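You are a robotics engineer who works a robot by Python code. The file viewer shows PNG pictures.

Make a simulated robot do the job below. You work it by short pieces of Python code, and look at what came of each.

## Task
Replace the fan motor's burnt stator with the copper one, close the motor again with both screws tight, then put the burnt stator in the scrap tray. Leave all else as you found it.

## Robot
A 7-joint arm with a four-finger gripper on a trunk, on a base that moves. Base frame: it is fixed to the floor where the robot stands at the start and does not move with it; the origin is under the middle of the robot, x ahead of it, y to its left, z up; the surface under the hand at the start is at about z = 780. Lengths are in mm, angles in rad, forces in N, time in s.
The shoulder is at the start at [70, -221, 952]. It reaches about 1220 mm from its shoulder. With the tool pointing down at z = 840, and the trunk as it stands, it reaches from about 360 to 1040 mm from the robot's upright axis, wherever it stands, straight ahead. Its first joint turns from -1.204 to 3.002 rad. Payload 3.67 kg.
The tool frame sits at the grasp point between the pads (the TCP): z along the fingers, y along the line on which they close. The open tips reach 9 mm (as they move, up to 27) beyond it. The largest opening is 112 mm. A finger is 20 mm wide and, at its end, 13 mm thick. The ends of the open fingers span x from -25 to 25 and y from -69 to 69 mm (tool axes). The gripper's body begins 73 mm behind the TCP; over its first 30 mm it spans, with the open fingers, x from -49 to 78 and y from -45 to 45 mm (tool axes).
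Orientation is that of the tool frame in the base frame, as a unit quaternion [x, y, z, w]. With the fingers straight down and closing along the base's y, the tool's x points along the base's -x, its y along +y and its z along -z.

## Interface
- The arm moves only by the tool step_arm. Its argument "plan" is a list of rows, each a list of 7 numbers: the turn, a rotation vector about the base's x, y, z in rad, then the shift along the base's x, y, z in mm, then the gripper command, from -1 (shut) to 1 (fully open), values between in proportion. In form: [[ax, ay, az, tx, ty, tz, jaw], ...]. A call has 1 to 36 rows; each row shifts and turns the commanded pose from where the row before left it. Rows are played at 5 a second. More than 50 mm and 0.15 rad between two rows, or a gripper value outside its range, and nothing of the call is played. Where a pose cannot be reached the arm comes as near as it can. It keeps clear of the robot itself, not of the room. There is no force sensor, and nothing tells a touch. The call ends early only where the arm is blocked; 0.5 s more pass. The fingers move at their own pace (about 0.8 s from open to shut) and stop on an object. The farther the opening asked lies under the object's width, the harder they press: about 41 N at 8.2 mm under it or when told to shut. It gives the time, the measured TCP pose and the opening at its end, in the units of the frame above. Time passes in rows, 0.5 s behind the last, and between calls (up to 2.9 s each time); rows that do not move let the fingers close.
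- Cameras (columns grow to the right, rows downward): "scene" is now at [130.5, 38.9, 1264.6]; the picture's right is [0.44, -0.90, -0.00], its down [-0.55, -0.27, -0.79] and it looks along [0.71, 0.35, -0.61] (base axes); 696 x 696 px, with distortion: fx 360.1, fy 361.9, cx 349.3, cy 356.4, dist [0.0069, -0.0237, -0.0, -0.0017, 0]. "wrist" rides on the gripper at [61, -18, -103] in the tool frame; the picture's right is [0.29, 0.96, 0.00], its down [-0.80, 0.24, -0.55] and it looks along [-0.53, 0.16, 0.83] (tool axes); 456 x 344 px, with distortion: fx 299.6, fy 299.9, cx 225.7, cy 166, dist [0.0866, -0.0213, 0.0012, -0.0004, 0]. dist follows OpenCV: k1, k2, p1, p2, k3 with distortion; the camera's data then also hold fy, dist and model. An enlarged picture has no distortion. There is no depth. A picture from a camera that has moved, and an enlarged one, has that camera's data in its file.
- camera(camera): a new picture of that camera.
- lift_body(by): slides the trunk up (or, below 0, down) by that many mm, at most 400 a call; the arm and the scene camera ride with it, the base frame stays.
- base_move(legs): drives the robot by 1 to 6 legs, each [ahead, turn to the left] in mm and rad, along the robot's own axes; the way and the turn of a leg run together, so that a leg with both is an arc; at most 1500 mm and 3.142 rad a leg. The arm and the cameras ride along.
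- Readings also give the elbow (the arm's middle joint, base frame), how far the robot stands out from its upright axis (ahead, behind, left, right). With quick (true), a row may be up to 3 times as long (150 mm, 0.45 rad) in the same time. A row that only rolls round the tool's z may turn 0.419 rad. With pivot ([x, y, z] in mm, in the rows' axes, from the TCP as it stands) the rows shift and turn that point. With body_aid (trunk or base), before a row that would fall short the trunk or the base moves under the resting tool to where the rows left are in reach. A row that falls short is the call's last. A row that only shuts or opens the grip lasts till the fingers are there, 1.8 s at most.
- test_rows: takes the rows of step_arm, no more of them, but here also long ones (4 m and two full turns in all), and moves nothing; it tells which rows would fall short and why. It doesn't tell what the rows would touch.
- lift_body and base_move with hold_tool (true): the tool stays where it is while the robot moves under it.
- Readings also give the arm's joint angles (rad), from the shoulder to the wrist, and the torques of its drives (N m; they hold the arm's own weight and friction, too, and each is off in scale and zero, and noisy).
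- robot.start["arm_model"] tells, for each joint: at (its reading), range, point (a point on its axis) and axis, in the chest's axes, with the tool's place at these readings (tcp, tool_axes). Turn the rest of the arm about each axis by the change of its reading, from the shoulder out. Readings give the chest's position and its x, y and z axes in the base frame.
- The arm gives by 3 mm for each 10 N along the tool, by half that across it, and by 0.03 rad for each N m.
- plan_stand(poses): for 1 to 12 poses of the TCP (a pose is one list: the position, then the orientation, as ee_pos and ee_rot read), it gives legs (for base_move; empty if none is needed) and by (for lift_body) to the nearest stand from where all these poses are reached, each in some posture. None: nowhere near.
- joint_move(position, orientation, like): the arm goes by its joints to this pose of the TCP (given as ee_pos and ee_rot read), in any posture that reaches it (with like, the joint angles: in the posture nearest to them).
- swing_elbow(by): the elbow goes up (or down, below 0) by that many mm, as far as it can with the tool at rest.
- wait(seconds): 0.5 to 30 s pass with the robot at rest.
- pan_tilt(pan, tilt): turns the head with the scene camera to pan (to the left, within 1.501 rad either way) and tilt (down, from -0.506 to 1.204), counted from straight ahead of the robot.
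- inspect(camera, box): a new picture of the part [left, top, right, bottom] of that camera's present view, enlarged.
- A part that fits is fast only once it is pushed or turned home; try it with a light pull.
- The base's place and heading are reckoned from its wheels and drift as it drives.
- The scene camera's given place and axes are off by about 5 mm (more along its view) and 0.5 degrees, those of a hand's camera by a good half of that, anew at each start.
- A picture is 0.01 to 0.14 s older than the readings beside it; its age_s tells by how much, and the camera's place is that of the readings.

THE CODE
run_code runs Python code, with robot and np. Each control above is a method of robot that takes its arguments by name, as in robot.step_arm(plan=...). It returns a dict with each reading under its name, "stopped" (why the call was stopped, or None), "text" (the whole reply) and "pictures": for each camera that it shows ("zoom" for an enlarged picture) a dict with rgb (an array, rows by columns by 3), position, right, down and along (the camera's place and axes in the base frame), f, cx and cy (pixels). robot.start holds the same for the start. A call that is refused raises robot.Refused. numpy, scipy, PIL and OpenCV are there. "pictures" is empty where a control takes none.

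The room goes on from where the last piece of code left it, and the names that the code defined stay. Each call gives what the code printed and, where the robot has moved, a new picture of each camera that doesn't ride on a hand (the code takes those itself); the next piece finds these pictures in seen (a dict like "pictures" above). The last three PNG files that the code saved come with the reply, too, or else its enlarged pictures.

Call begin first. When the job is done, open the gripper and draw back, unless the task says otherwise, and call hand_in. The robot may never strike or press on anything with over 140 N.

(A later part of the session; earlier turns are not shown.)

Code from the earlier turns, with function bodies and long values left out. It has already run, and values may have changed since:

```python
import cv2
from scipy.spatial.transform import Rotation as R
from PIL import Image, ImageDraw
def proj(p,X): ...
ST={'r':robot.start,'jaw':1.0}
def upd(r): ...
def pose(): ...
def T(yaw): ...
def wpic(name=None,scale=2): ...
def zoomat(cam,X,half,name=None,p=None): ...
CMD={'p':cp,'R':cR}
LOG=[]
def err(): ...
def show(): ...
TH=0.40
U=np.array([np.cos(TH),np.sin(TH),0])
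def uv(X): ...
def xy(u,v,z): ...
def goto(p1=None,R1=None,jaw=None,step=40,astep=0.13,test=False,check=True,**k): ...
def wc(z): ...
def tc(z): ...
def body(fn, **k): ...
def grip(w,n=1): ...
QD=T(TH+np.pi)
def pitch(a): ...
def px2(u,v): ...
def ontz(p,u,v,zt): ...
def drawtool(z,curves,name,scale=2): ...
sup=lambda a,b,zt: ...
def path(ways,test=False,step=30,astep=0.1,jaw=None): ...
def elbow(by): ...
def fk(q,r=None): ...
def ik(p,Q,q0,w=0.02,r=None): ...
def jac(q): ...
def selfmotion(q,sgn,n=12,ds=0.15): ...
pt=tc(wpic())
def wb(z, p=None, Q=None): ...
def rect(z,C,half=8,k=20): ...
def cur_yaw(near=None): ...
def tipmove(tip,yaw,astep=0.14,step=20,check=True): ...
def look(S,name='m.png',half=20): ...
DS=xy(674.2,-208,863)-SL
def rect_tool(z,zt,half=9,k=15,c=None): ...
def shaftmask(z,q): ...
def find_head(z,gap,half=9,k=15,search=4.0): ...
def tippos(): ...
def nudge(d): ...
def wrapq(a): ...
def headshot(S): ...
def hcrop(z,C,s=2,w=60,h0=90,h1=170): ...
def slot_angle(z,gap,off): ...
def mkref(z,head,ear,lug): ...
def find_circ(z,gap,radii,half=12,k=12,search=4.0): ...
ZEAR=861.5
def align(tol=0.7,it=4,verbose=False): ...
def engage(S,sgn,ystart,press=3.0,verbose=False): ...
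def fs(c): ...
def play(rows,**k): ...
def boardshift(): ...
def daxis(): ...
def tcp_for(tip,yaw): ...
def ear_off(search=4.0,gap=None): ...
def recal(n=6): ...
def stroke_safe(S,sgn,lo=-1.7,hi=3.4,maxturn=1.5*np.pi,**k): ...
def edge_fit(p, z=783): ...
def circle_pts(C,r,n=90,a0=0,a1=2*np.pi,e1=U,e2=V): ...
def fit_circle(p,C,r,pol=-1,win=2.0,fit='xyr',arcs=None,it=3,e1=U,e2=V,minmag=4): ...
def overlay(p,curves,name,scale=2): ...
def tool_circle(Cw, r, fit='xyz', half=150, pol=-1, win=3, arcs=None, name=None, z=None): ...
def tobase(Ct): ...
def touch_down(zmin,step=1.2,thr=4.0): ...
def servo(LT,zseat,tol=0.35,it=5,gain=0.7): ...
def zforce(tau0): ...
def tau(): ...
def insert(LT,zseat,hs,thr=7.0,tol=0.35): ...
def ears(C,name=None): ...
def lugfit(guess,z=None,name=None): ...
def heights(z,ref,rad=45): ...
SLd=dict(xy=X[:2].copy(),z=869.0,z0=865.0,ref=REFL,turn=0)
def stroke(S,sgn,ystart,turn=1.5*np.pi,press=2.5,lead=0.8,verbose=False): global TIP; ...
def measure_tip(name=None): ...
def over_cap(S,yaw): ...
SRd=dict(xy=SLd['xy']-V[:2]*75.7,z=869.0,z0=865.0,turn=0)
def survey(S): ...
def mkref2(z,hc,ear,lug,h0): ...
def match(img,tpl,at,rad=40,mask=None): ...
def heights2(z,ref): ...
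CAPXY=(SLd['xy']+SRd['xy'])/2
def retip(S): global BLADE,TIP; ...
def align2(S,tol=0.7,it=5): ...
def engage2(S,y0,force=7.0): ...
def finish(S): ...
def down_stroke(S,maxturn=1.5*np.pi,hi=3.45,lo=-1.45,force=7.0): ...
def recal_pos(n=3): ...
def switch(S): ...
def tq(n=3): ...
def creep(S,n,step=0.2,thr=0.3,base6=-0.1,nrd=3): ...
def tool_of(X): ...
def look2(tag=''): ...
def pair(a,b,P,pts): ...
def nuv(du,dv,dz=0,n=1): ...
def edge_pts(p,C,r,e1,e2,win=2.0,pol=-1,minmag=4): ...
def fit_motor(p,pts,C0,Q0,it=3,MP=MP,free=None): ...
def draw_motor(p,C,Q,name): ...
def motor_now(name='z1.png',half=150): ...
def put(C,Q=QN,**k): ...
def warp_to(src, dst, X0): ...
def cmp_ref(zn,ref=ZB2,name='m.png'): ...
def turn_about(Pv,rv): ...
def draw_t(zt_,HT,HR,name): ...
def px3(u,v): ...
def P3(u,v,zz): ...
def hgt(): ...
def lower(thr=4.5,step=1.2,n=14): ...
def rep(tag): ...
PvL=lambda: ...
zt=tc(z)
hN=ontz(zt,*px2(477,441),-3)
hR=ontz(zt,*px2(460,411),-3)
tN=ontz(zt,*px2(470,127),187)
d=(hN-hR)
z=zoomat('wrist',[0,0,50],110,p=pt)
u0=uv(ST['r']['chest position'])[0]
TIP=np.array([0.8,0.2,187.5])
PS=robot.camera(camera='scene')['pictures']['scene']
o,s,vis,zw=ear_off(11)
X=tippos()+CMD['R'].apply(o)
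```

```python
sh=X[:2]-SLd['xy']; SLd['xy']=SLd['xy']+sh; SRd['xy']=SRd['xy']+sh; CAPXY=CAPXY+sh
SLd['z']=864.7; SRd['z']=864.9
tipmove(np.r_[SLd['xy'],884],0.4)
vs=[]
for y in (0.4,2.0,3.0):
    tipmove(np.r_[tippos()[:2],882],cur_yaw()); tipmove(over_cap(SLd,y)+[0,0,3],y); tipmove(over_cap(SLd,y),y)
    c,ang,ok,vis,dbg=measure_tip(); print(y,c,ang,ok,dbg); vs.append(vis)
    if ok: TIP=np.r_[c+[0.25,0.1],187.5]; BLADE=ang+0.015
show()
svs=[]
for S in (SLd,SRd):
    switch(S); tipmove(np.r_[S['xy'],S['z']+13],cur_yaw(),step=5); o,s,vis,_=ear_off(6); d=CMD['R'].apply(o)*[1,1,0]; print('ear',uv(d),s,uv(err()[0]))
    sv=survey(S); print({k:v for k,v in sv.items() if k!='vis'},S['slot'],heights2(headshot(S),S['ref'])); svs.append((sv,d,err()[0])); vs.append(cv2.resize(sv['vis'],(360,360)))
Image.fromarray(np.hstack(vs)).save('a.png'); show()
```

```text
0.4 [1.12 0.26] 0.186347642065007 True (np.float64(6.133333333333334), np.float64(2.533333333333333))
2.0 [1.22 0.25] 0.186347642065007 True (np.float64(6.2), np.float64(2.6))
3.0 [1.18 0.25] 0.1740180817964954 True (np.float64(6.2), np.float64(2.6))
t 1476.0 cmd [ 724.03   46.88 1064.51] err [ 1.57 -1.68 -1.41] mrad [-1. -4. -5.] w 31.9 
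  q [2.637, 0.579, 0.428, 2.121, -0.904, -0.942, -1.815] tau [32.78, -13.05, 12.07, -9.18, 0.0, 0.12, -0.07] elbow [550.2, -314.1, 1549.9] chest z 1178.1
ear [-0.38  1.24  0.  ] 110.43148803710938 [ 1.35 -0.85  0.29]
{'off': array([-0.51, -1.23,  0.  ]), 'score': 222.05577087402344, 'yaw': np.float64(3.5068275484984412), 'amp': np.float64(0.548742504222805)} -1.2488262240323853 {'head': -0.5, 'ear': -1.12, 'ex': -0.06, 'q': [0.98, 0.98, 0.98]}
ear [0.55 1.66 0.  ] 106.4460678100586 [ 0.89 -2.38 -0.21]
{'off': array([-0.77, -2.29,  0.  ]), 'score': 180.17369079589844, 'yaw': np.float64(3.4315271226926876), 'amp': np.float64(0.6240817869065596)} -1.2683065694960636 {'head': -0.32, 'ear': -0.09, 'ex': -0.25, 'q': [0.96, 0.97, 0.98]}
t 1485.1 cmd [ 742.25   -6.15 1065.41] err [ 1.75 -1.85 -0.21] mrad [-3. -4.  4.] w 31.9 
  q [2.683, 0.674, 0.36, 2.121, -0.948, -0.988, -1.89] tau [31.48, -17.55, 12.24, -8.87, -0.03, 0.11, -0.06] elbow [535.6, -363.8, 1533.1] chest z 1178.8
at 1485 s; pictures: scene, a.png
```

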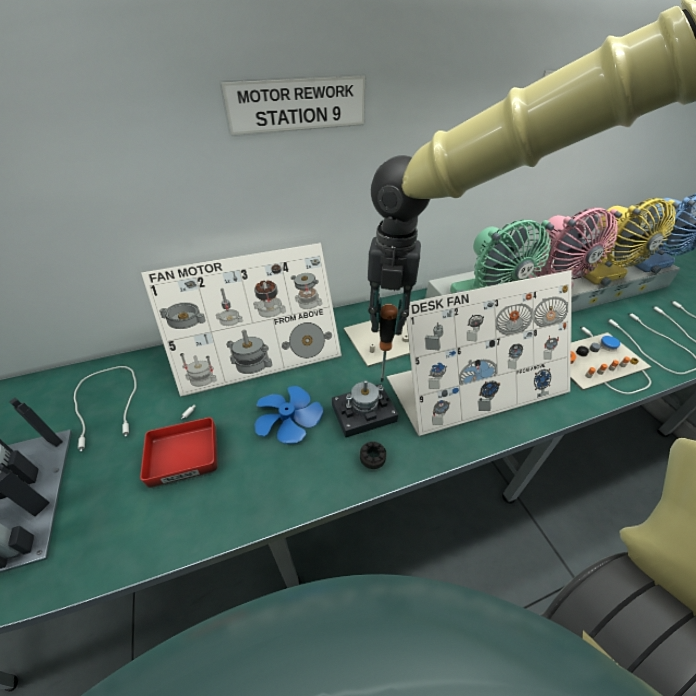

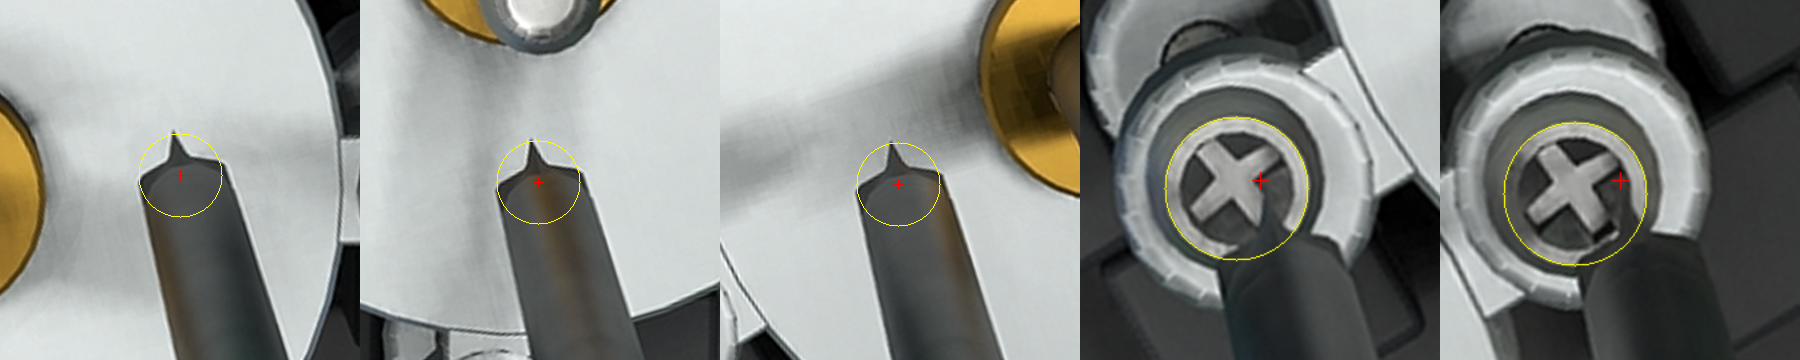

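```python
for S,(sv,d,e) in zip((SLd,SRd),svs):
    S['slot']=sv['yaw']; S['xy']=S['xy']+(d+e)[:2]; S['re']=S['re']*0.5
recal_pos(5); print(tippos(),SRd['xy'])
def creep(S,n,step=0.13,thr=0.3,base6=-0.09,nrd=4):
    out=[]
    for i in range(n):
        y=cur_yaw()-step
        if y<-1.47: print('range end'); break
        tp=tippos(); tipmove(np.r_[0.85*tp[:2]+0.15*S['xy'],tp[2]-0.8*step/(2*np.pi)],y,astep=0.1,check=False)
        S['turn']-=step
        t=tq(nrd); e=err(); print(f"  yaw {y:.2f} tq {t.mean()-base6:.2f} errz {e[0][2]:.1f} yawerr {e[1][2]:.0f} w {ST['r']['gripper_width']}")
        out.append(t.mean()-base6)
        if out[-1]>thr: break
    return out
S=SRd; y0=3.45-(3.45-S['slot'])%(np.pi/2); print(y0)
e=engage2(S,y0,11.0); print(e['f'],e['depth'],e['off'],e['base'], 'tq0',tq(5).mean())
o=creep(S,22,0.18,thr=0.27)
vis1=ear_off(5,gap=S['z']-4-ZEAR)[2]
Image.fromarray(np.hstack([e['vis'],vis1])).save('a.png'); show()
```

```text
re-registered [ 1.68 -1.55  0.31]
[743.81  -7.66 878.21] [743.74  -6.22]
3.4315271226926876
13.868128033382568 1.6000000000001364 [-0.23 -0.24  0.  ] [ 30.91 -17.59  13.71  -7.92   0.05   0.19  -0.09] tq0 -0.10400000000000001
  yaw 3.25 tq 0.07 errz 7.1 yawerr 4 w 31.9
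  yaw 3.07 tq 0.05 errz 7.1 yawerr -2 w 31.9
  yaw 2.89 tq 0.06 errz 6.2 yawerr -1 w 31.9
  yaw 2.71 tq 0.08 errz 5.8 yawerr 1 w 31.9
  yaw 2.53 tq 0.08 errz 5.8 yawerr 1 w 31.9
  yaw 2.35 tq 0.09 errz 5.8 yawerr 6 w 31.9
  yaw 2.17 tq 0.10 errz 7.0 yawerr -2 w 31.9
  yaw 1.99 tq 0.14 errz 6.9 yawerr 7 w 31.9
  yaw 1.81 tq 0.14 errz 5.7 yawerr 3 w 31.9
  yaw 1.63 tq 0.17 errz 5.7 yawerr 3 w 31.9
  yaw 1.45 tq 0.16 errz 5.7 yawerr 6 w 31.9
  yaw 1.27 tq 0.18 errz 6.0 yawerr 1 w 31.9
  yaw 1.09 tq 0.21 errz 5.9 yawerr 2 w 31.9
  yaw 0.91 tq 0.23 errz 5.9 yawerr 6 w 31.9
  yaw 0.73 tq 0.23 errz 5.9 yawerr 7 w 31.9
  yaw 0.55 tq 0.27 errz 6.5 yawerr 5 w 31.9
  yaw 0.37 tq 0.24 errz 5.9 yawerr 3 w 31.9
  yaw 0.19 tq 0.25 errz 5.8 yawerr 3 w 31.7
  yaw 0.01 tq 0.24 errz 5.8 yawerr 8 w 31.7
  yaw -0.17 tq 0.29 errz 5.8 yawerr 8 w 31.7
t 1537.6 cmd [ 743.62   -6.16 1042.45] err [-0.42  0.46  5.75] mrad [-3. -2.  8.] w 31.7 
  q [2.735, -0.003, -0.122, 2.129, 0.073, -0.602, 0.368] tau [25.39, -2.23, -0.95, -7.19, 0.41, 0.23, 0.18] elbow [443.4, -63.6, 1642.5] chest z 1179.4
at 1538 s; pictures: scene, a.png
```

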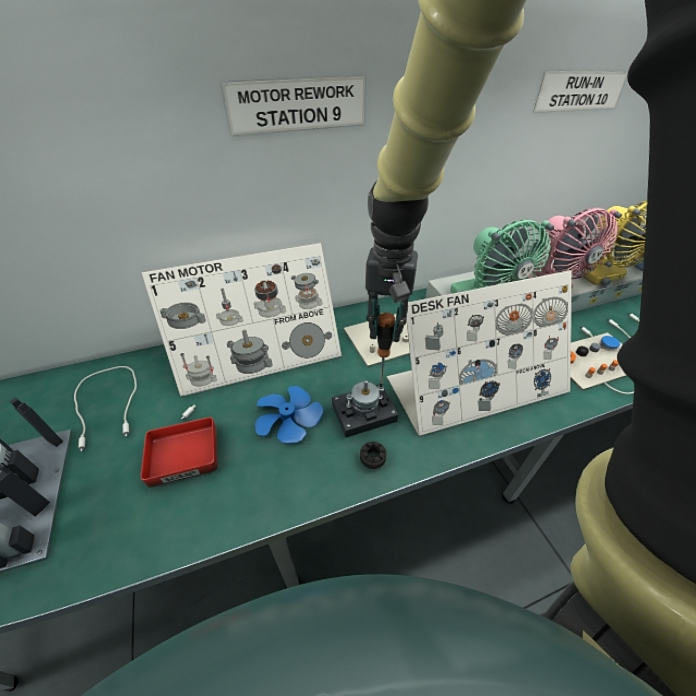

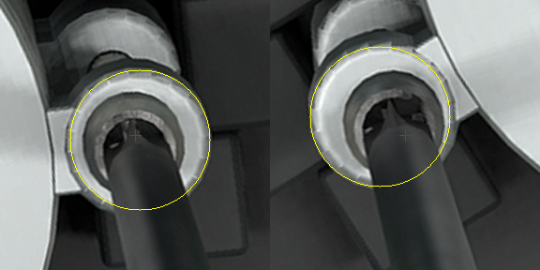

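```python
o=creep(S,10,0.125,thr=0.42)
vis1=ear_off(5,gap=S['z']-4-ZEAR)[2]
Image.fromarray(vis1).save('a.png'); show()
zr=headshot(S); print(heights2(zr,S['ref']))
z=zoomat('wrist',[0,0,50],110,p=pt); drawtool(tc(z),[sup(15.5,16.5,-2),sup(15.5,16.5,37),[[0,0,-14]],[[0,0,187]]],'z2.png')
zoomat('scene',xy(675,-250,850),30,'z1.png',p=PS);
```

```text
yaw -0.29 tq 0.31 errz 5.8 yawerr 2 w 31.7
  yaw -0.42 tq 0.26 errz 5.9 yawerr 5 w 31.7
  yaw -0.54 tq 0.28 errz 6.1 yawerr 5 w 31.7
  yaw -0.67 tq 0.29 errz 6.2 yawerr 4 w 31.7
  yaw -0.79 tq 0.30 errz 6.0 yawerr 5 w 31.7
  yaw -0.92 tq 0.32 errz 6.0 yawerr 9 w 31.7
  yaw -1.04 tq 0.29 errz 6.7 yawerr 3 w 31.7
  yaw -1.17 tq 0.74 errz 5.6 yawerr 22 w 31.7
t 1555.6 cmd [ 743.72   -6.09 1042.32] err [0.08 0.79 5.58] mrad [-0. -5. 22.] w 31.7 
  q [2.695, -0.208, -0.26, 2.129, 0.473, -0.667, 0.99] tau [25.2, 2.22, -4.98, -6.29, 0.7, -0.08, 0.61] elbow [417.7, 30.6, 1622.7] chest z 1179.2
{'head': -0.52, 'ear': 0.05, 'ex': 0.01, 'q': [0.7, 0.97, 0.98]}
at 1556 s; pictures: scene, a.png, z2.png, z1.png
```

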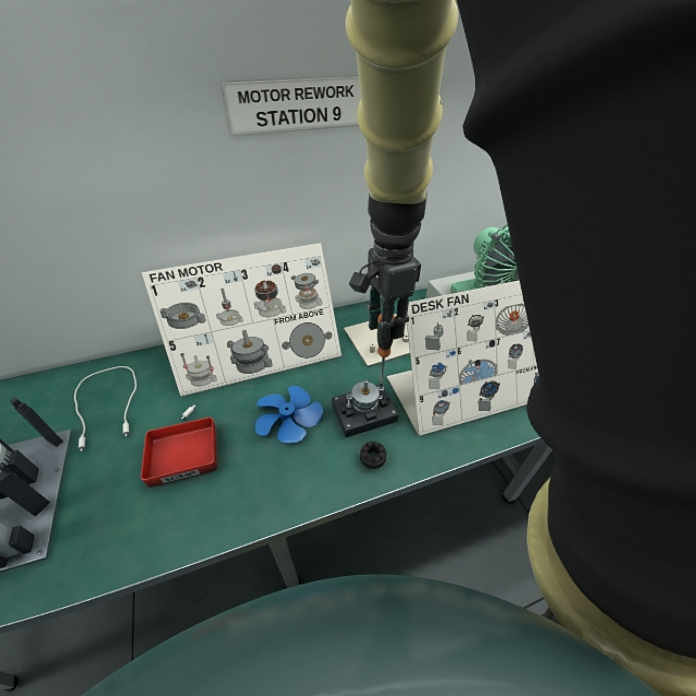

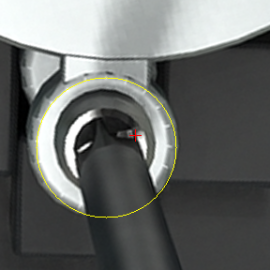

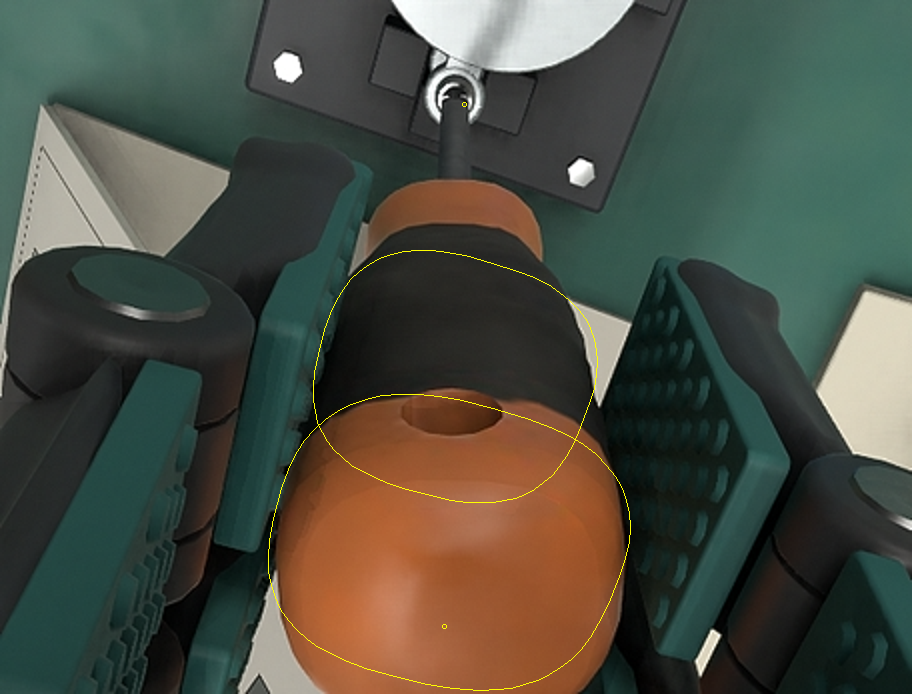

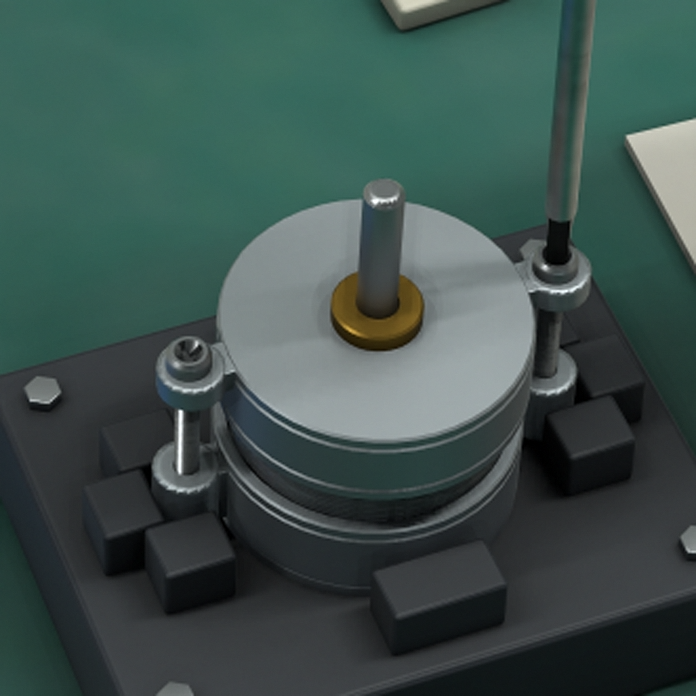

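```python
def motor_rise(z0,z1,S):
    # height change of the screw's lug against a fixed block, between two head shots
    g0,g1=z0['rgb'],z1['rgb']; u,v=[int(round(x)) for x in proj(z0,np.r_[S['xy'],858]+DS)]
    tpl,o,m=S['ref']['T']['lug']; at=o+[z0['cx'],z0['cy']]; l0,_=match(g0,tpl,at,rad=40); l1,s=match(g1,tpl,l0,rad=40)
    x0,y0=int(l0[0])+(20 if S is SRd else -15),int(l0[1])+70; blk=g0[y0:y0+90,x0:x0+110]; b1,s2=match(g1,blk,np.array([x0,y0]),rad=30)
    return round(float(-((l1-l0)-(b1-[x0,y0]))[1]/4.3),2),round(float(min(s,s2)),2)
def unwind(base6=-0.09):
    for i in range(12):
        t=tq(4).mean()-base6; print(f'  unwind yaw {cur_yaw():.3f} tq {t:.2f}')
        if t<0.05: break
        tipmove(tippos(),cur_yaw()+(0.04 if t>0.25 else 0.025),check=False)
    if t>-0.05: tipmove(tippos(),cur_yaw()+0.015,check=False); print(f'  unwind yaw {cur_yaw():.3f} tq {tq(4).mean()-base6:.2f}')
def lift_out(S):
    z0=headshot(S); t0=tau()
    while tippos()[2]<S['z']+4:
        nudge([0,0,2.0]); e=err(); r=motor_rise(z0,headshot(S),S); print(f'  lift tip {tippos()[2]-S["z"]:.1f} errz {e[0][2]:.1f} f {zforce(t0):.1f} rise',r)
        if r[0]>1.0: nudge([0,0,-4]); raise RuntimeError('motor comes along')
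YSTOP_R=cur_yaw()
unwind(); lift_out(S); show()
zoomat('scene',xy(675,-250,850),30,'z1.png',p=PS);
```

```text
unwind yaw -1.168 tq 0.71
  unwind yaw -1.128 tq -0.01
  unwind yaw -1.113 tq -0.01
  lift tip -8.1 errz 3.7 f -7.0 rise (-0.01, 0.99)
  lift tip -6.1 errz 1.8 f -12.5 rise (0.05, 0.98)
  lift tip -4.1 errz -0.1 f -14.2 rise (0.05, 0.98)
  lift tip -2.1 errz 1.9 f -13.6 rise (0.07, 0.98)
  lift tip -0.1 errz 0.8 f -14.5 rise (0.09, 0.98)
  lift tip 1.9 errz 1.3 f -15.4 rise (0.09, 0.98)
  lift tip 3.9 errz -0.6 f -13.8 rise (0.11, 0.98)
  lift tip 5.9 errz 0.2 f -14.7 rise (0.11, 0.98)
t 1565.7 cmd [ 743.71   -6.09 1058.32] err [-1.11  0.59  0.18] mrad [ 0. -0. -2.] w 31.7 
  q [2.714, -0.208, -0.258, 2.126, 0.456, -0.688, 0.976] tau [32.75, 1.8, -6.4, -11.04, -0.02, 0.01, -0.11] elbow [415.3, 30.7, 1630.1] chest z 1178.3
at 1566 s; pictures: scene, z1.png
```

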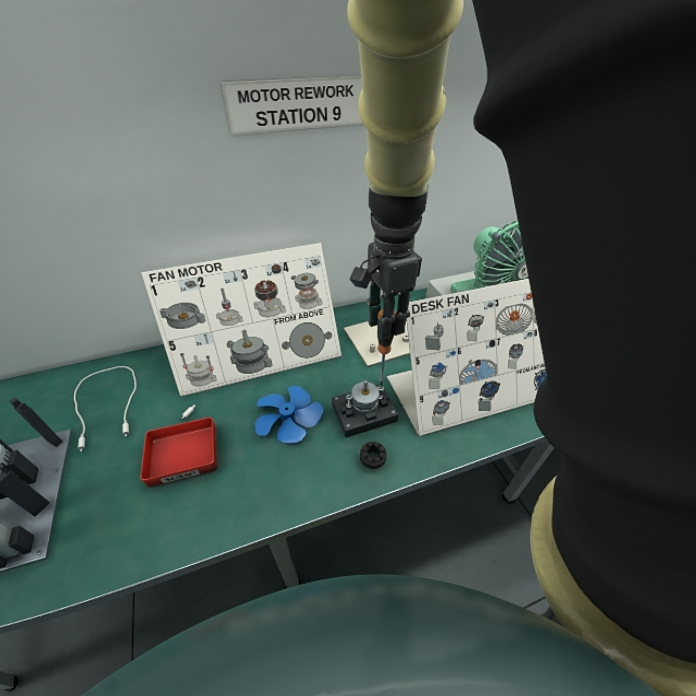

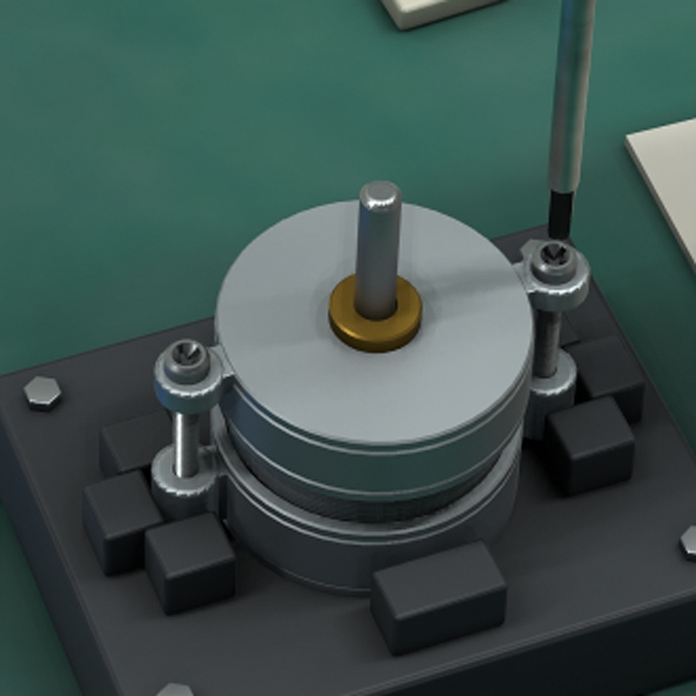

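```python
tipmove(np.r_[tippos()[:2],S['z']+13],cur_yaw(),step=5)
TIP=np.array([2.2,-1.3,187.5]); vs=[]
for k in range(2):
    y=cur_yaw(); tipmove(np.r_[over_cap(S,y)[:2],880],y); tipmove(over_cap(S,y),y)
    c,ang,ok,vis,dbg=measure_tip(); print(c,ang,ok,dbg); vs.append(vis); assert ok
    TIP=np.r_[c+[0.25,0.1],187.5]; BLADE=ang+0.015
tipmove(np.r_[tippos()[:2],880],cur_yaw()); tipmove(np.r_[S['xy'],S['z']+13],cur_yaw()); sv=survey(S); S['slot']=sv['yaw']; print('R slot',sv['yaw'],sv['score'],heights2(headshot(S),S['ref'])); vs.append(cv2.resize(sv['vis'],(360,360)))
switch(SLd); S=SLd; tipmove(np.r_[S['xy'],S['z']+13],cur_yaw(),step=5); sv=survey(S); print('L slot',sv['yaw'],sv['score'],S['slot'],heights2(headshot(S),S['ref'])); vs.append(cv2.resize(sv['vis'],(360,360)))
S['slot']=sv['yaw']
Image.fromarray(np.hstack(vs)).save('a.png'); show(); print([np.round(np.array(l[2])-l[0],1) for l in LOG[-6:]])
```

```text
[ 0.58 -2.21] 0.2708811473161762 True (np.float64(6.2), np.float64(2.6666666666666665))
[ 0.62 -2.21] 0.24707572416304724 True (np.float64(6.2), np.float64(2.6666666666666665))
R slot -0.9939344095189214 211.91893005371094 {'head': -0.65, 'ear': -0.17, 'ex': -0.34, 'q': [0.97, 0.98, 0.98]}
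L slot -1.2405175860172672 192.57823181152344 3.5068275484984412 {'head': -0.47, 'ear': -0.53, 'ex': -0.08, 'q': [0.98, 0.99, 0.98]}
t 1574.4 cmd [ 713.95   65.53 1065.21] err [ 1.25 -0.03  1.99] mrad [-1.  2. -1.] w 31.7 
  q [2.77, -0.222, -0.099, 2.133, 0.391, -0.675, 1.173] tau [31.03, 4.99, -5.76, -11.22, 0.07, 0.18, -0.13] elbow [383.2, 35.0, 1637.9] chest z 1178.4
[array([ 0.7,  0.1, -0.3]), array([0.5, 2.1, 1.1]), array([-0.4, -0.3,  0.8]), array([0.3, 2. , 1. ]), array([-0.6,  1.1,  2.5]), array([ 1.3, -0. ,  2. ])]
at 1574 s; pictures: scene, a.png
```

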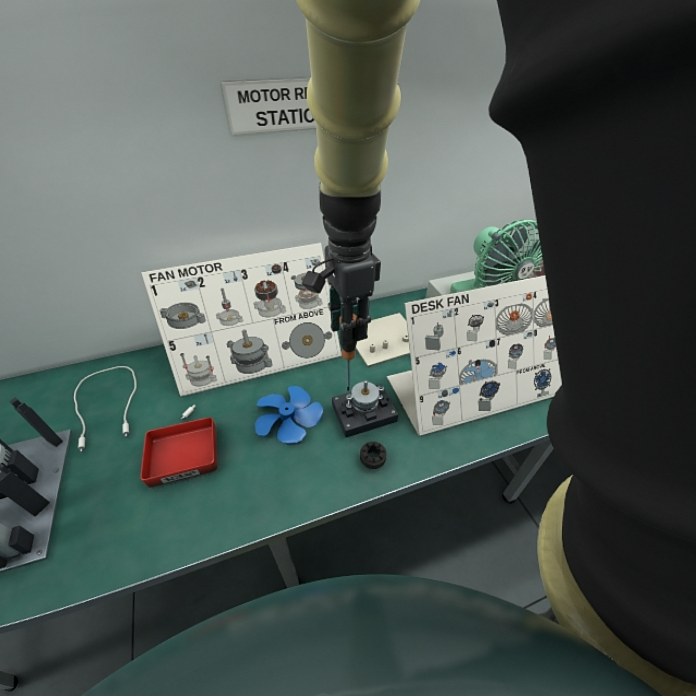

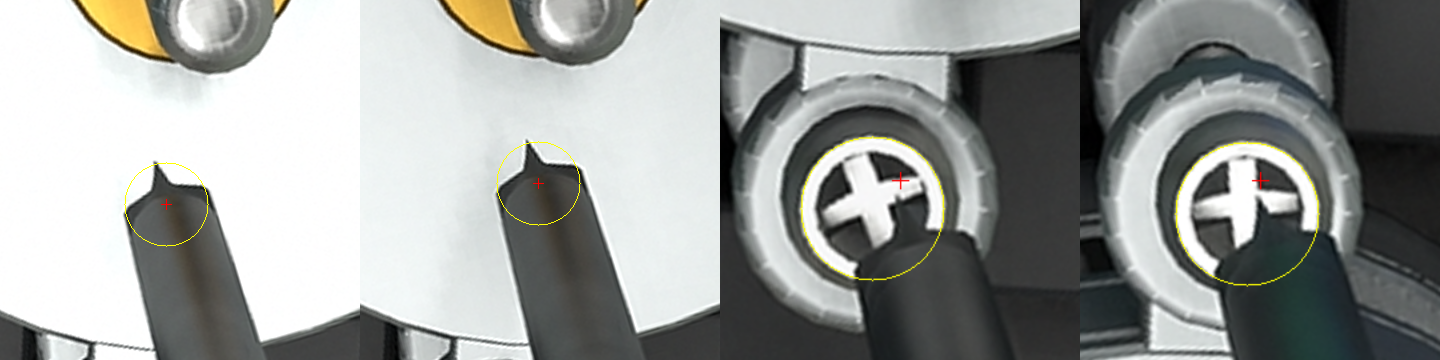

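```python
y0=3.45-(3.45-S['slot'])%(np.pi/2); print(y0)
e=engage2(S,y0,11.0); print(e['f'],e['depth'],e['off'],e['base'], 'tq0',tq(5).mean())
o=creep(S,8,0.2,thr=0.27)
if o[-1]<0.45: o=creep(S,20,0.1,thr=0.45,nrd=3)
vis1=ear_off(5,gap=S['z']-4-ZEAR)[2]
Image.fromarray(np.hstack([e['vis'],vis1])).save('a.png'); show()
zoomat('scene',xy(675,-250,850),30,'z1.png',p=PS);
```

```text
1.9010750675725259
14.866939721298655 5.399999999999977 [ 0.02 -0.46  0.  ] [32.98 -9.33  9.07 -9.92  0.16  0.05 -0.11] tq0 -0.042
  yaw 1.70 tq 0.24 errz 8.1 yawerr 7 w 31.7
  yaw 1.50 tq 0.25 errz 8.1 yawerr 3 w 31.7
  yaw 1.30 tq 0.29 errz 8.1 yawerr 4 w 31.7
  yaw 1.20 tq 0.35 errz 7.3 yawerr 7 w 31.7
  yaw 1.10 tq 0.33 errz 7.8 yawerr 2 w 31.7
  yaw 1.00 tq 0.28 errz 7.9 yawerr 10 w 31.7
  yaw 0.90 tq 0.27 errz 7.9 yawerr 8 w 31.7
  yaw 0.80 tq 0.72 errz 7.5 yawerr 22 w 31.7
t 1602.1 cmd [ 714.6    64.97 1040.37] err [-0.    0.53  7.53] mrad [-4. -4. 22.] w 31.7 
  q [2.721, 0.199, 0.166, 2.138, -0.405, -0.646, -0.04] tau [24.77, -5.14, 2.45, -6.33, 0.73, -0.19, 0.64] elbow [481.4, -153.3, 1628.1] chest z 1179.2
at 1602 s; pictures: scene, a.png, z1.png
```

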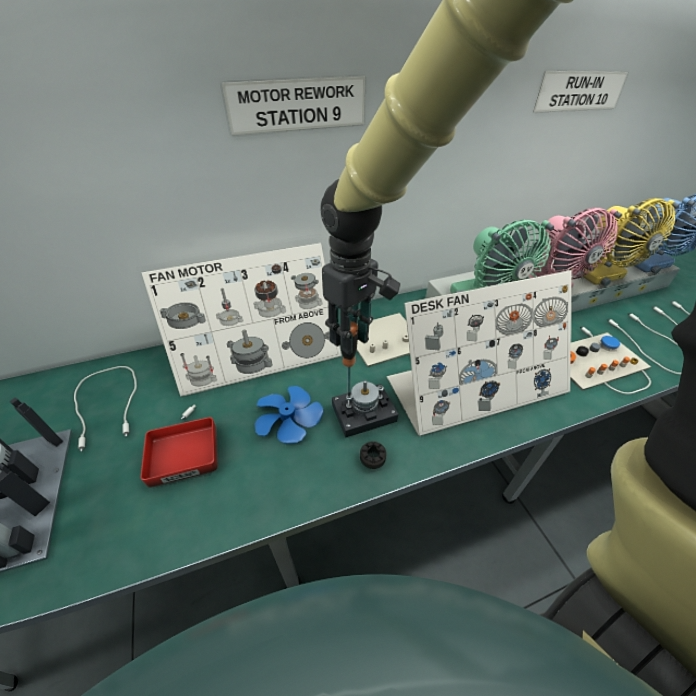

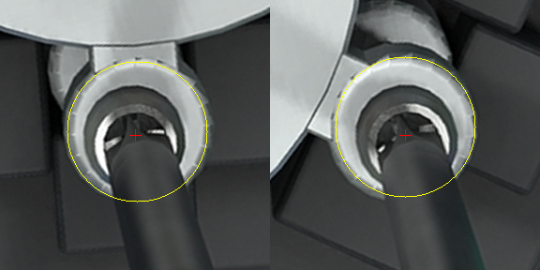

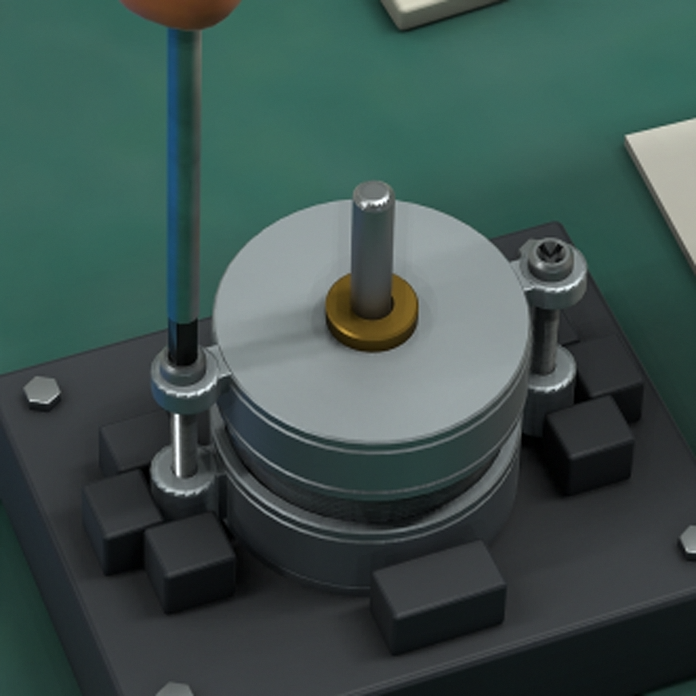

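```python
YSTOP_L=cur_yaw()
unwind(); lift_out(S); show()
tipmove(np.r_[tippos()[:2],S['z']+13],cur_yaw(),step=5)
vs=[]
for k in range(2):
    y=cur_yaw(); tipmove(np.r_[over_cap(S,y)[:2],880],y); tipmove(over_cap(S,y),y)
    c,ang,ok,vis,dbg=measure_tip(); print(c,ang,ok,dbg); vs.append(vis)
    if ok: TIP=np.r_[c+[0.25,0.1],187.5]; BLADE=ang+0.015
tipmove(np.r_[tippos()[:2],880],cur_yaw()); tipmove(np.r_[S['xy'],S['z']+13],cur_yaw()); sv=survey(S); S['slot']=sv['yaw']; print('L slot',sv['yaw'],sv['score']); vs.append(cv2.resize(sv['vis'],(360,360)))
print('L',heights2(headshot(SLd),SLd['ref']),'R',heights2(headshot(SRd),SRd['ref']))
Image.fromarray(np.hstack(vs)).save('a.png')
zoomat('scene',xy(675,-250,850),30,'z1.png',p=PS);
```

```text
unwind yaw 0.801 tq 0.72
  unwind yaw 0.841 tq 0.06
  unwind yaw 0.866 tq 0.00
  unwind yaw 0.881 tq -0.02
  lift tip -9.8 errz 6.2 f -6.0 rise (0.17, 0.98)
  lift tip -7.8 errz 4.3 f -11.0 rise (0.2, 0.98)
  lift tip -5.8 errz 2.4 f -13.2 rise (0.17, 0.98)
  lift tip -3.8 errz 0.4 f -14.3 rise (0.08, 0.98)
  lift tip -1.8 errz 1.9 f -14.3 rise (0.06, 0.98)
  lift tip 0.2 errz 2.4 f -13.5 rise (0.07, 0.98)
  lift tip 2.2 errz 0.6 f -13.7 rise (0.08, 0.98)
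  lift tip 4.2 errz 0.5 f -12.3 rise (0.06, 0.98)
t 1613.8 cmd [ 714.62   64.98 1056.37] err [-1.42  0.32  0.53] mrad [-1.  3. -5.] w 31.7 
  q [2.733, 0.227, 0.187, 2.131, -0.431, -0.686, -0.07] tau [30.6, -6.26, 4.59, -11.3, 0.0, 0.17, -0.08] elbow [478.4, -167.4, 1629.6] chest z 1179.6
[ 0.05 -1.95] 0.3403583570732655 True (np.float64(6.2), np.float64(2.7333333333333334))
[ 0.08 -1.93] 0.351631933757337 True (np.float64(6.133333333333334), np.float64(2.7333333333333334))
L slot 0.9020172550931959 252.28245544433594
L {'head': -0.44, 'ear': -0.38, 'ex': -0.06, 'q': [0.96, 0.98, 0.98]} R {'head': -0.62, 'ear': -0.19, 'ex': -0.14, 'q': [0.97, 0.97, 0.99]}
at 1618 s; pictures: scene, a.png, z1.png
```

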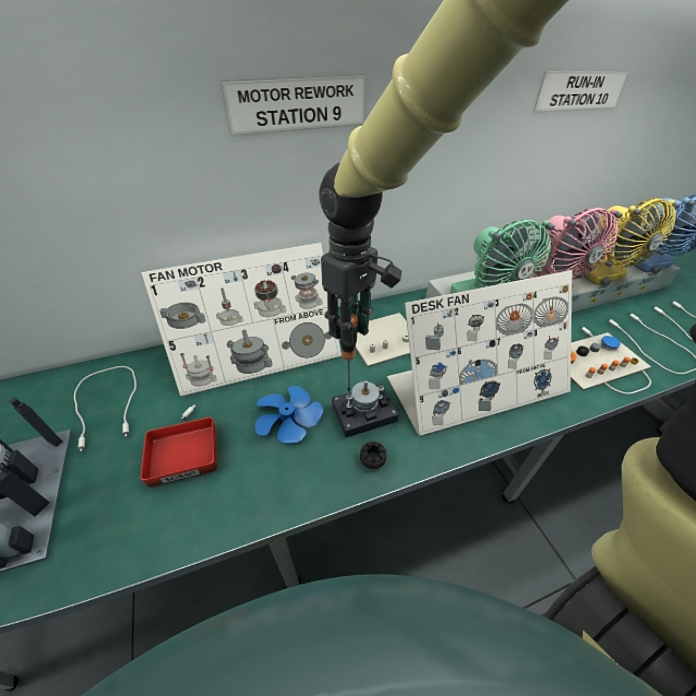

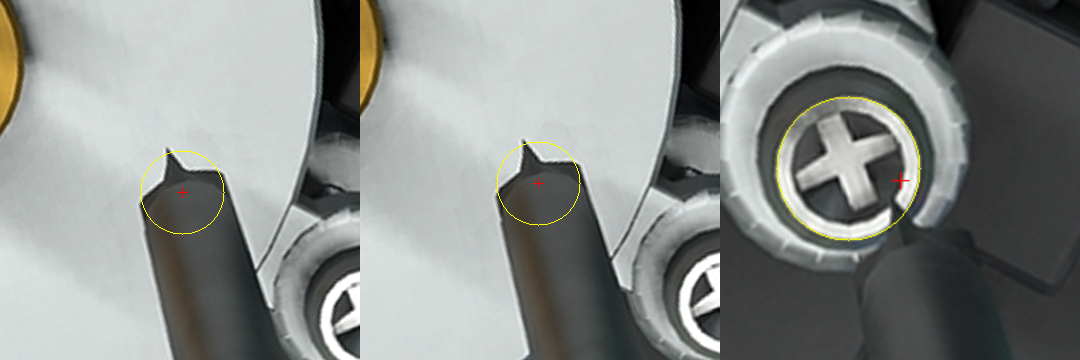

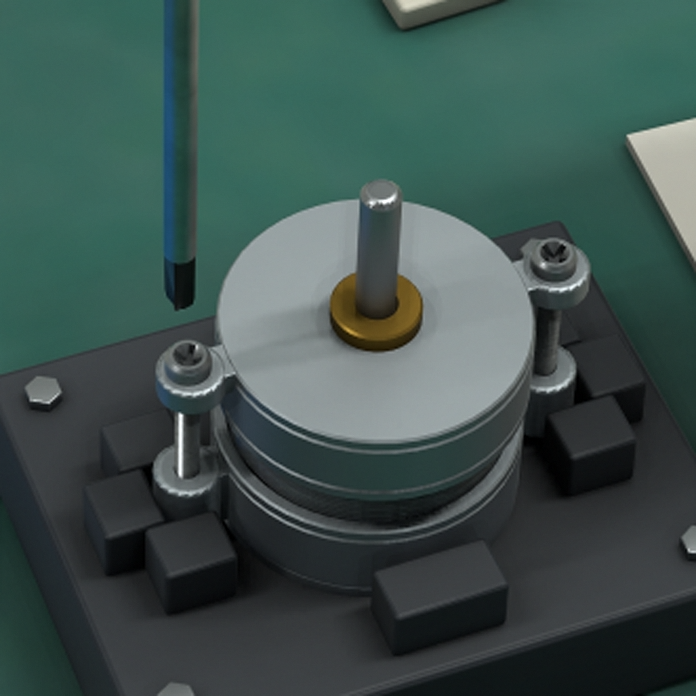

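```python
switch(SRd); S=SRd; tipmove(np.r_[S['xy'],S['z']+13],cur_yaw(),step=5); sv=survey(S); print('R slot',sv['yaw'],sv['score'],S['slot']); S['slot']=sv['yaw']
y0=1.6-(1.6-S['slot'])%(np.pi/2); print(y0)
e=engage2(S,y0,11.0); print(e['f'],e['depth'],e['off'],e['base'], 'tq0',tq(5).mean())
o=creep(S,10,0.03,thr=0.45,nrd=3)
unwind(); lift_out(S)
tipmove(np.r_[tippos()[:2],S['z']+13],cur_yaw(),step=5); sv2=survey(S); print('R slot after',sv2['yaw'])
Image.fromarray(np.hstack([sv['vis'],e['vis'],sv2['vis']])).save('a.png'); show()
zoomat('scene',xy(675,-250,850),30,'z1.png',p=PS);
```

```text
R slot 0.4551317144260376 235.81976318359375 -0.9939344095189214
0.4551317144260376
  retry 11.85240914189599 5.349999999999909 [ 1.23 -0.82  0.  ]
12.906676829750506 3.900000000000091 [ 0.08 -0.73  0.  ] [ 31.52  -8.27   3.58 -11.5    0.05  -0.03  -0.12] tq0 -0.064
  yaw 0.43 tq 0.01 errz 7.0 yawerr -4 w 31.7
  yaw 0.40 tq 0.04 errz 7.0 yawerr 2 w 31.7
  yaw 0.37 tq 0.23 errz 7.0 yawerr 1 w 31.7
  yaw 0.34 tq 0.75 errz 7.0 yawerr 21 w 31.7
  unwind yaw 0.335 tq 0.66
  unwind yaw 0.375 tq -0.00
  unwind yaw 0.390 tq -0.01
  lift tip -8.6 errz 5.6 f -0.5 rise (-0.06, 0.99)
  lift tip -6.6 errz 3.7 f -7.8 rise (-0.02, 0.99)
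  lift tip -4.6 errz 1.6 f -10.9 rise (0.01, 0.98)
  lift tip -2.6 errz 1.3 f -10.2 rise (-0.02, 0.99)
  lift tip -0.6 errz 1.7 f -9.9 rise (0.04, 0.99)
  lift tip 1.4 errz 0.7 f -9.9 rise (0.05, 0.99)
  lift tip 3.4 errz 1.9 f -8.8 rise (-0.01, 0.98)
  lift tip 5.4 errz 1.2 f -11.2 rise (0.05, 0.99)
R slot after 0.4282514805109665
t 1658.2 cmd [ 744.26   -7.09 1065.41] err [-1.36  2.29  1.19] mrad [-5. -2. -6.] w 31.7 
  q [2.775, 0.202, 0.005, 2.117, -0.297, -0.679, 0.161] tau [29.95, -7.81, 3.19, -11.46, 0.09, 0.01, -0.07] elbow [461.3, -170.6, 1641.4] chest z 1179.4
at 1658 s; pictures: scene, bad.png, a.png, z1.png
```

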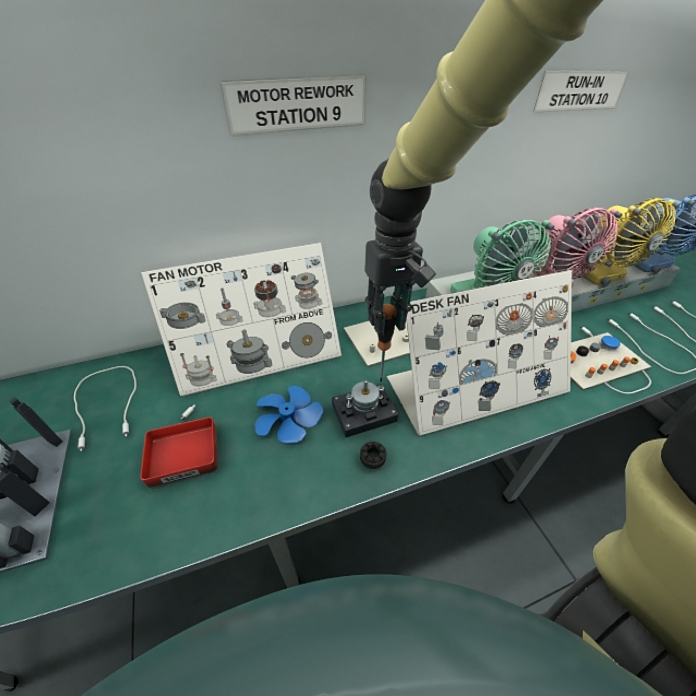

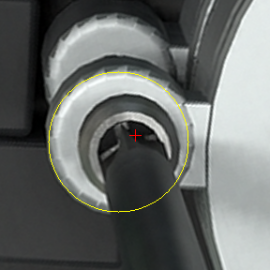

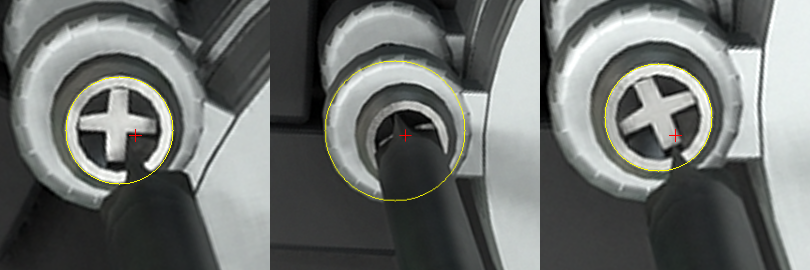

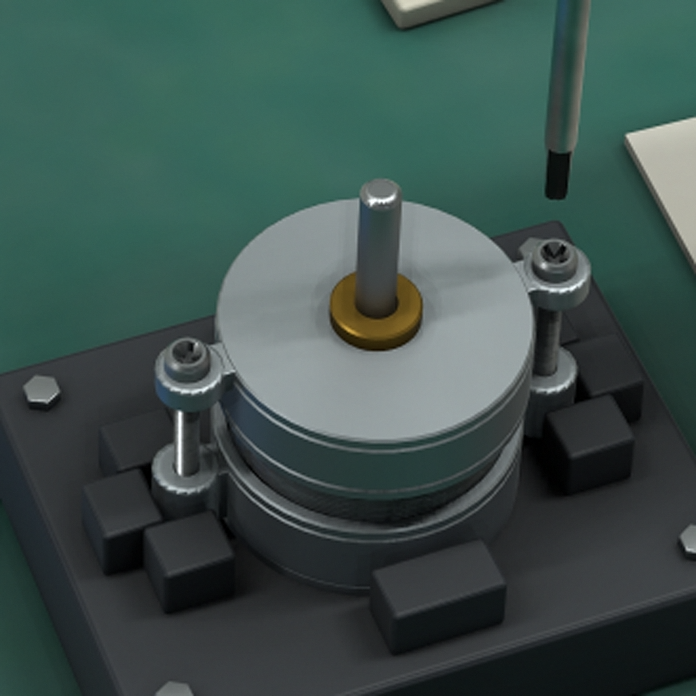

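```python
retip(SRd); print(TIP,BLADE)
tipmove(np.r_[tippos()[:2],925],cur_yaw(),step=15); tipmove(xy(660,-180,925),0.8)
goto(xy(640,-110,1115),T(1.2)); goto(xy(620,-80,1110),T(2.4)); show()
body(robot.lift_body,by=-100,hold_tool=True); LOG.clear()
goto(xy(620,-80,1110),T(2.4)); show()
upd(robot.pan_tilt(pan=0.0,tilt=0.656))
r=body(robot.base_move,legs=[[-310,0]]); LOG.clear(); print(r['stopped'])
goto(xy(400,-60,1100),T(3.0)); show()
goto(xy(470,-50,1090),QD); show()
goto(xy(500,-20,1060),pitch(0.45)); show()
recal(3)
QP=pitch(np.pi/2-0.06-TIP[0]/175)*R.from_rotvec([0,0,0.15])
w=[(xy(510,-10,980),pitch(0.9)),(xy(510,-40,910),pitch(1.3)),(xy(470,-110,870),pitch(1.45)),(xy(445,-110,835),QP),(xy(447,-110,797),QP)]
print(path(w,test=True))
z=zoomat('wrist',[0,0,50],110,p=pt); drawtool(tc(z),[sup(15.5,16.5,-2),sup(15.5,16.5,37),[[0,0,-14]],[[0,0,187]]],'z1.png')
```

```text
[ -0.4   -1.77 187.5 ] 0.3689799626024939
t 1665.9 cmd [ 602.21  167.75 1110.  ] err [-0.21  0.75  1.3 ] mrad [ 3. -3. -4.] w 31.7 
  q [2.669, 0.382, 0.67, 2.201, -0.756, -0.916, -0.976] tau [30.58, -3.94, 10.25, -10.76, 0.09, 0.14, -0.01] elbow [515.9, -221.2, 1600.9] chest z 1178.7
[73.6, 26.3, 0.375] [74.2, 28.8, 1081.0]
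t 1668.7 cmd [ 602.21  167.75 1110.  ] err [ 0.69  0.65 -0.7 ] mrad [-5. -2.  1.] w 31.7 
  q [2.754, 0.44, 0.749, 2.112, -0.656, -1.119, -1.04] tau [28.46, -4.91, 9.72, -13.06, 0.12, 0.12, -0.1] elbow [487.2, -259.6, 1516.0] chest z 1081.0
[-208.6, -85.1, 0.367] [-209.4, -83.8, 1080.6]
None
t 1674.2 cmd [ 391.79  100.5  1100.  ] err [-3.89  0.3  -0.7 ] mrad [-0. -2. -1.] w 31.7 
  q [2.543, 0.44, 0.869, 1.93, -0.782, -1.21, -1.613] tau [35.83, -4.19, 12.84, -12.01, -0.07, 0.11, -0.04] elbow [277.0, -343.8, 1465.9] chest z 1080.7
t 1675.8 cmd [ 452.37  136.97 1090.  ] err [-3.77 -1.67  1.1 ] mrad [ 6. -1.  3.] w 31.7 
  q [2.379, 0.435, 0.972, 1.768, -0.878, -1.302, -2.166] tau [40.96, -3.43, 14.8, -10.96, 0.05, 0.15, -0.07] elbow [330.5, -319.8, 1417.3] chest z 1079.7
t 1677.2 cmd [ 468.32  176.29 1060.  ] err [-0.52 -1.09  1.2 ] mrad [-1.  3.  0.] w 31.7 
  q [2.466, 0.361, 0.862, 1.941, -1.307, -0.932, -1.833] tau [37.71, -1.56, 13.97, -11.87, -0.56, 0.35, -0.13] elbow [301.6, -295.8, 1453.6] chest z 1080.1
recal [-2.73 -0.82  0.53] [ 1.91  0.51 -0.81] sd [2.52 2.95 1.35] 3
every row is in reach
at 1677 s; pictures: scene, z1.png
```

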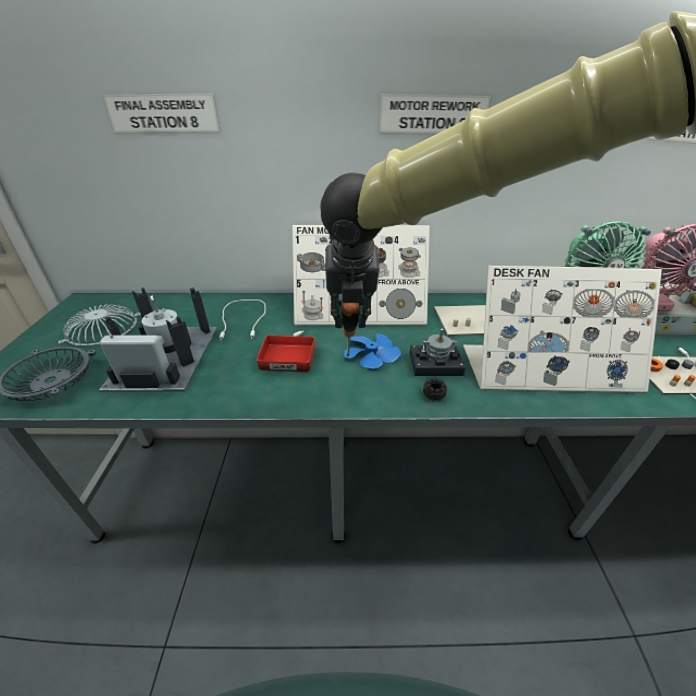

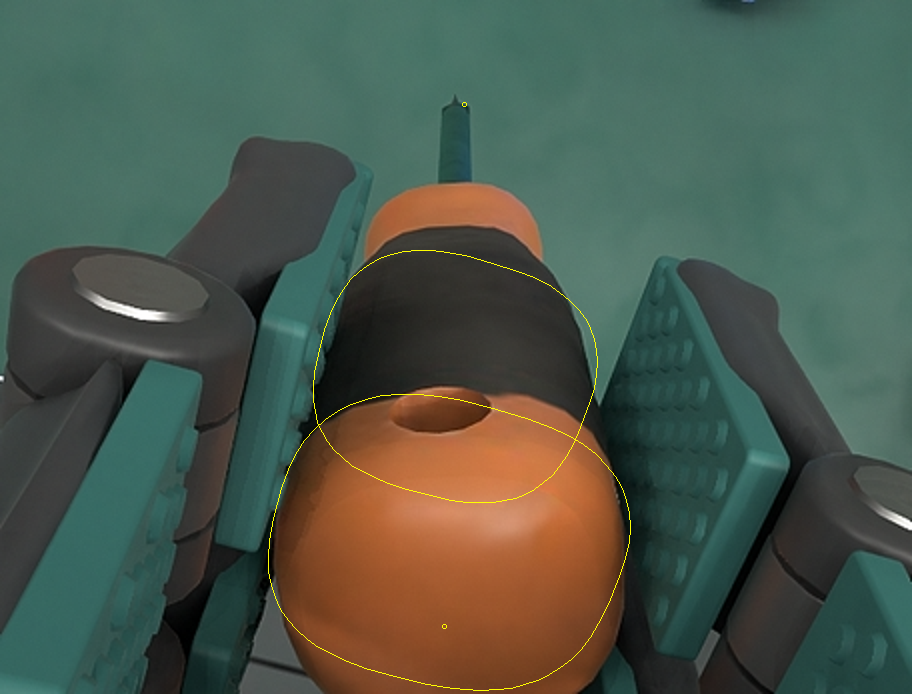

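```python
path([(xy(510,-10,980),pitch(0.9)),(xy(510,-40,910),pitch(1.3)),(xy(470,-110,870),pitch(1.45)),(xy(445,-110,835),QP)]); show()
goto(xy(445,-110,812),step=10); show()
E3=wpic('w.png'); print(edge_fit(wc(E3)).T, uv(pose()[0]))
```

```text
t 1681.1 cmd [452.71  71.97 835.  ] err [1.59 3.03 0.  ] mrad [2. 5. 2.] w 31.7 
  q [2.155, -0.26, 0.175, 2.321, -2.859, -1.693, 0.201] tau [39.23, 4.7, -1.58, 0.41, 0.03, -1.96, -0.1] elbow [296.7, 22.2, 1329.1] chest z 1081.9
t 1682.1 cmd [452.71  71.97 812.  ] err [0.69 2.23 0.5 ] mrad [-1.  4. -1.] w 31.7 
  q [2.101, -0.271, 0.157, 2.297, -2.857, -1.719, 0.209] tau [39.06, 4.57, -0.93, 1.65, 0.16, -2.12, -0.14] elbow [305.2, 30.6, 1302.0] chest z 1081.8
[[-215.   -200.   -185.   -170.   -155.   -140.   -125.   -110.    -95.    -80.    -65.    -50.    -35.    -20.  ]
 [ 480.75  481.5   481.5   479.5   485.75  482.25  509.75  509.75  509.75  455.25  455.    477.25  484.5   484.  ]
 [ 185.    189.    198.     76.     50.     61.    235.    213.    147.     41.     86.     84.    172.    180.  ]] [ 446.5  -108.22  812.5 ]
at 1682 s; pictures: scene, w.png
```

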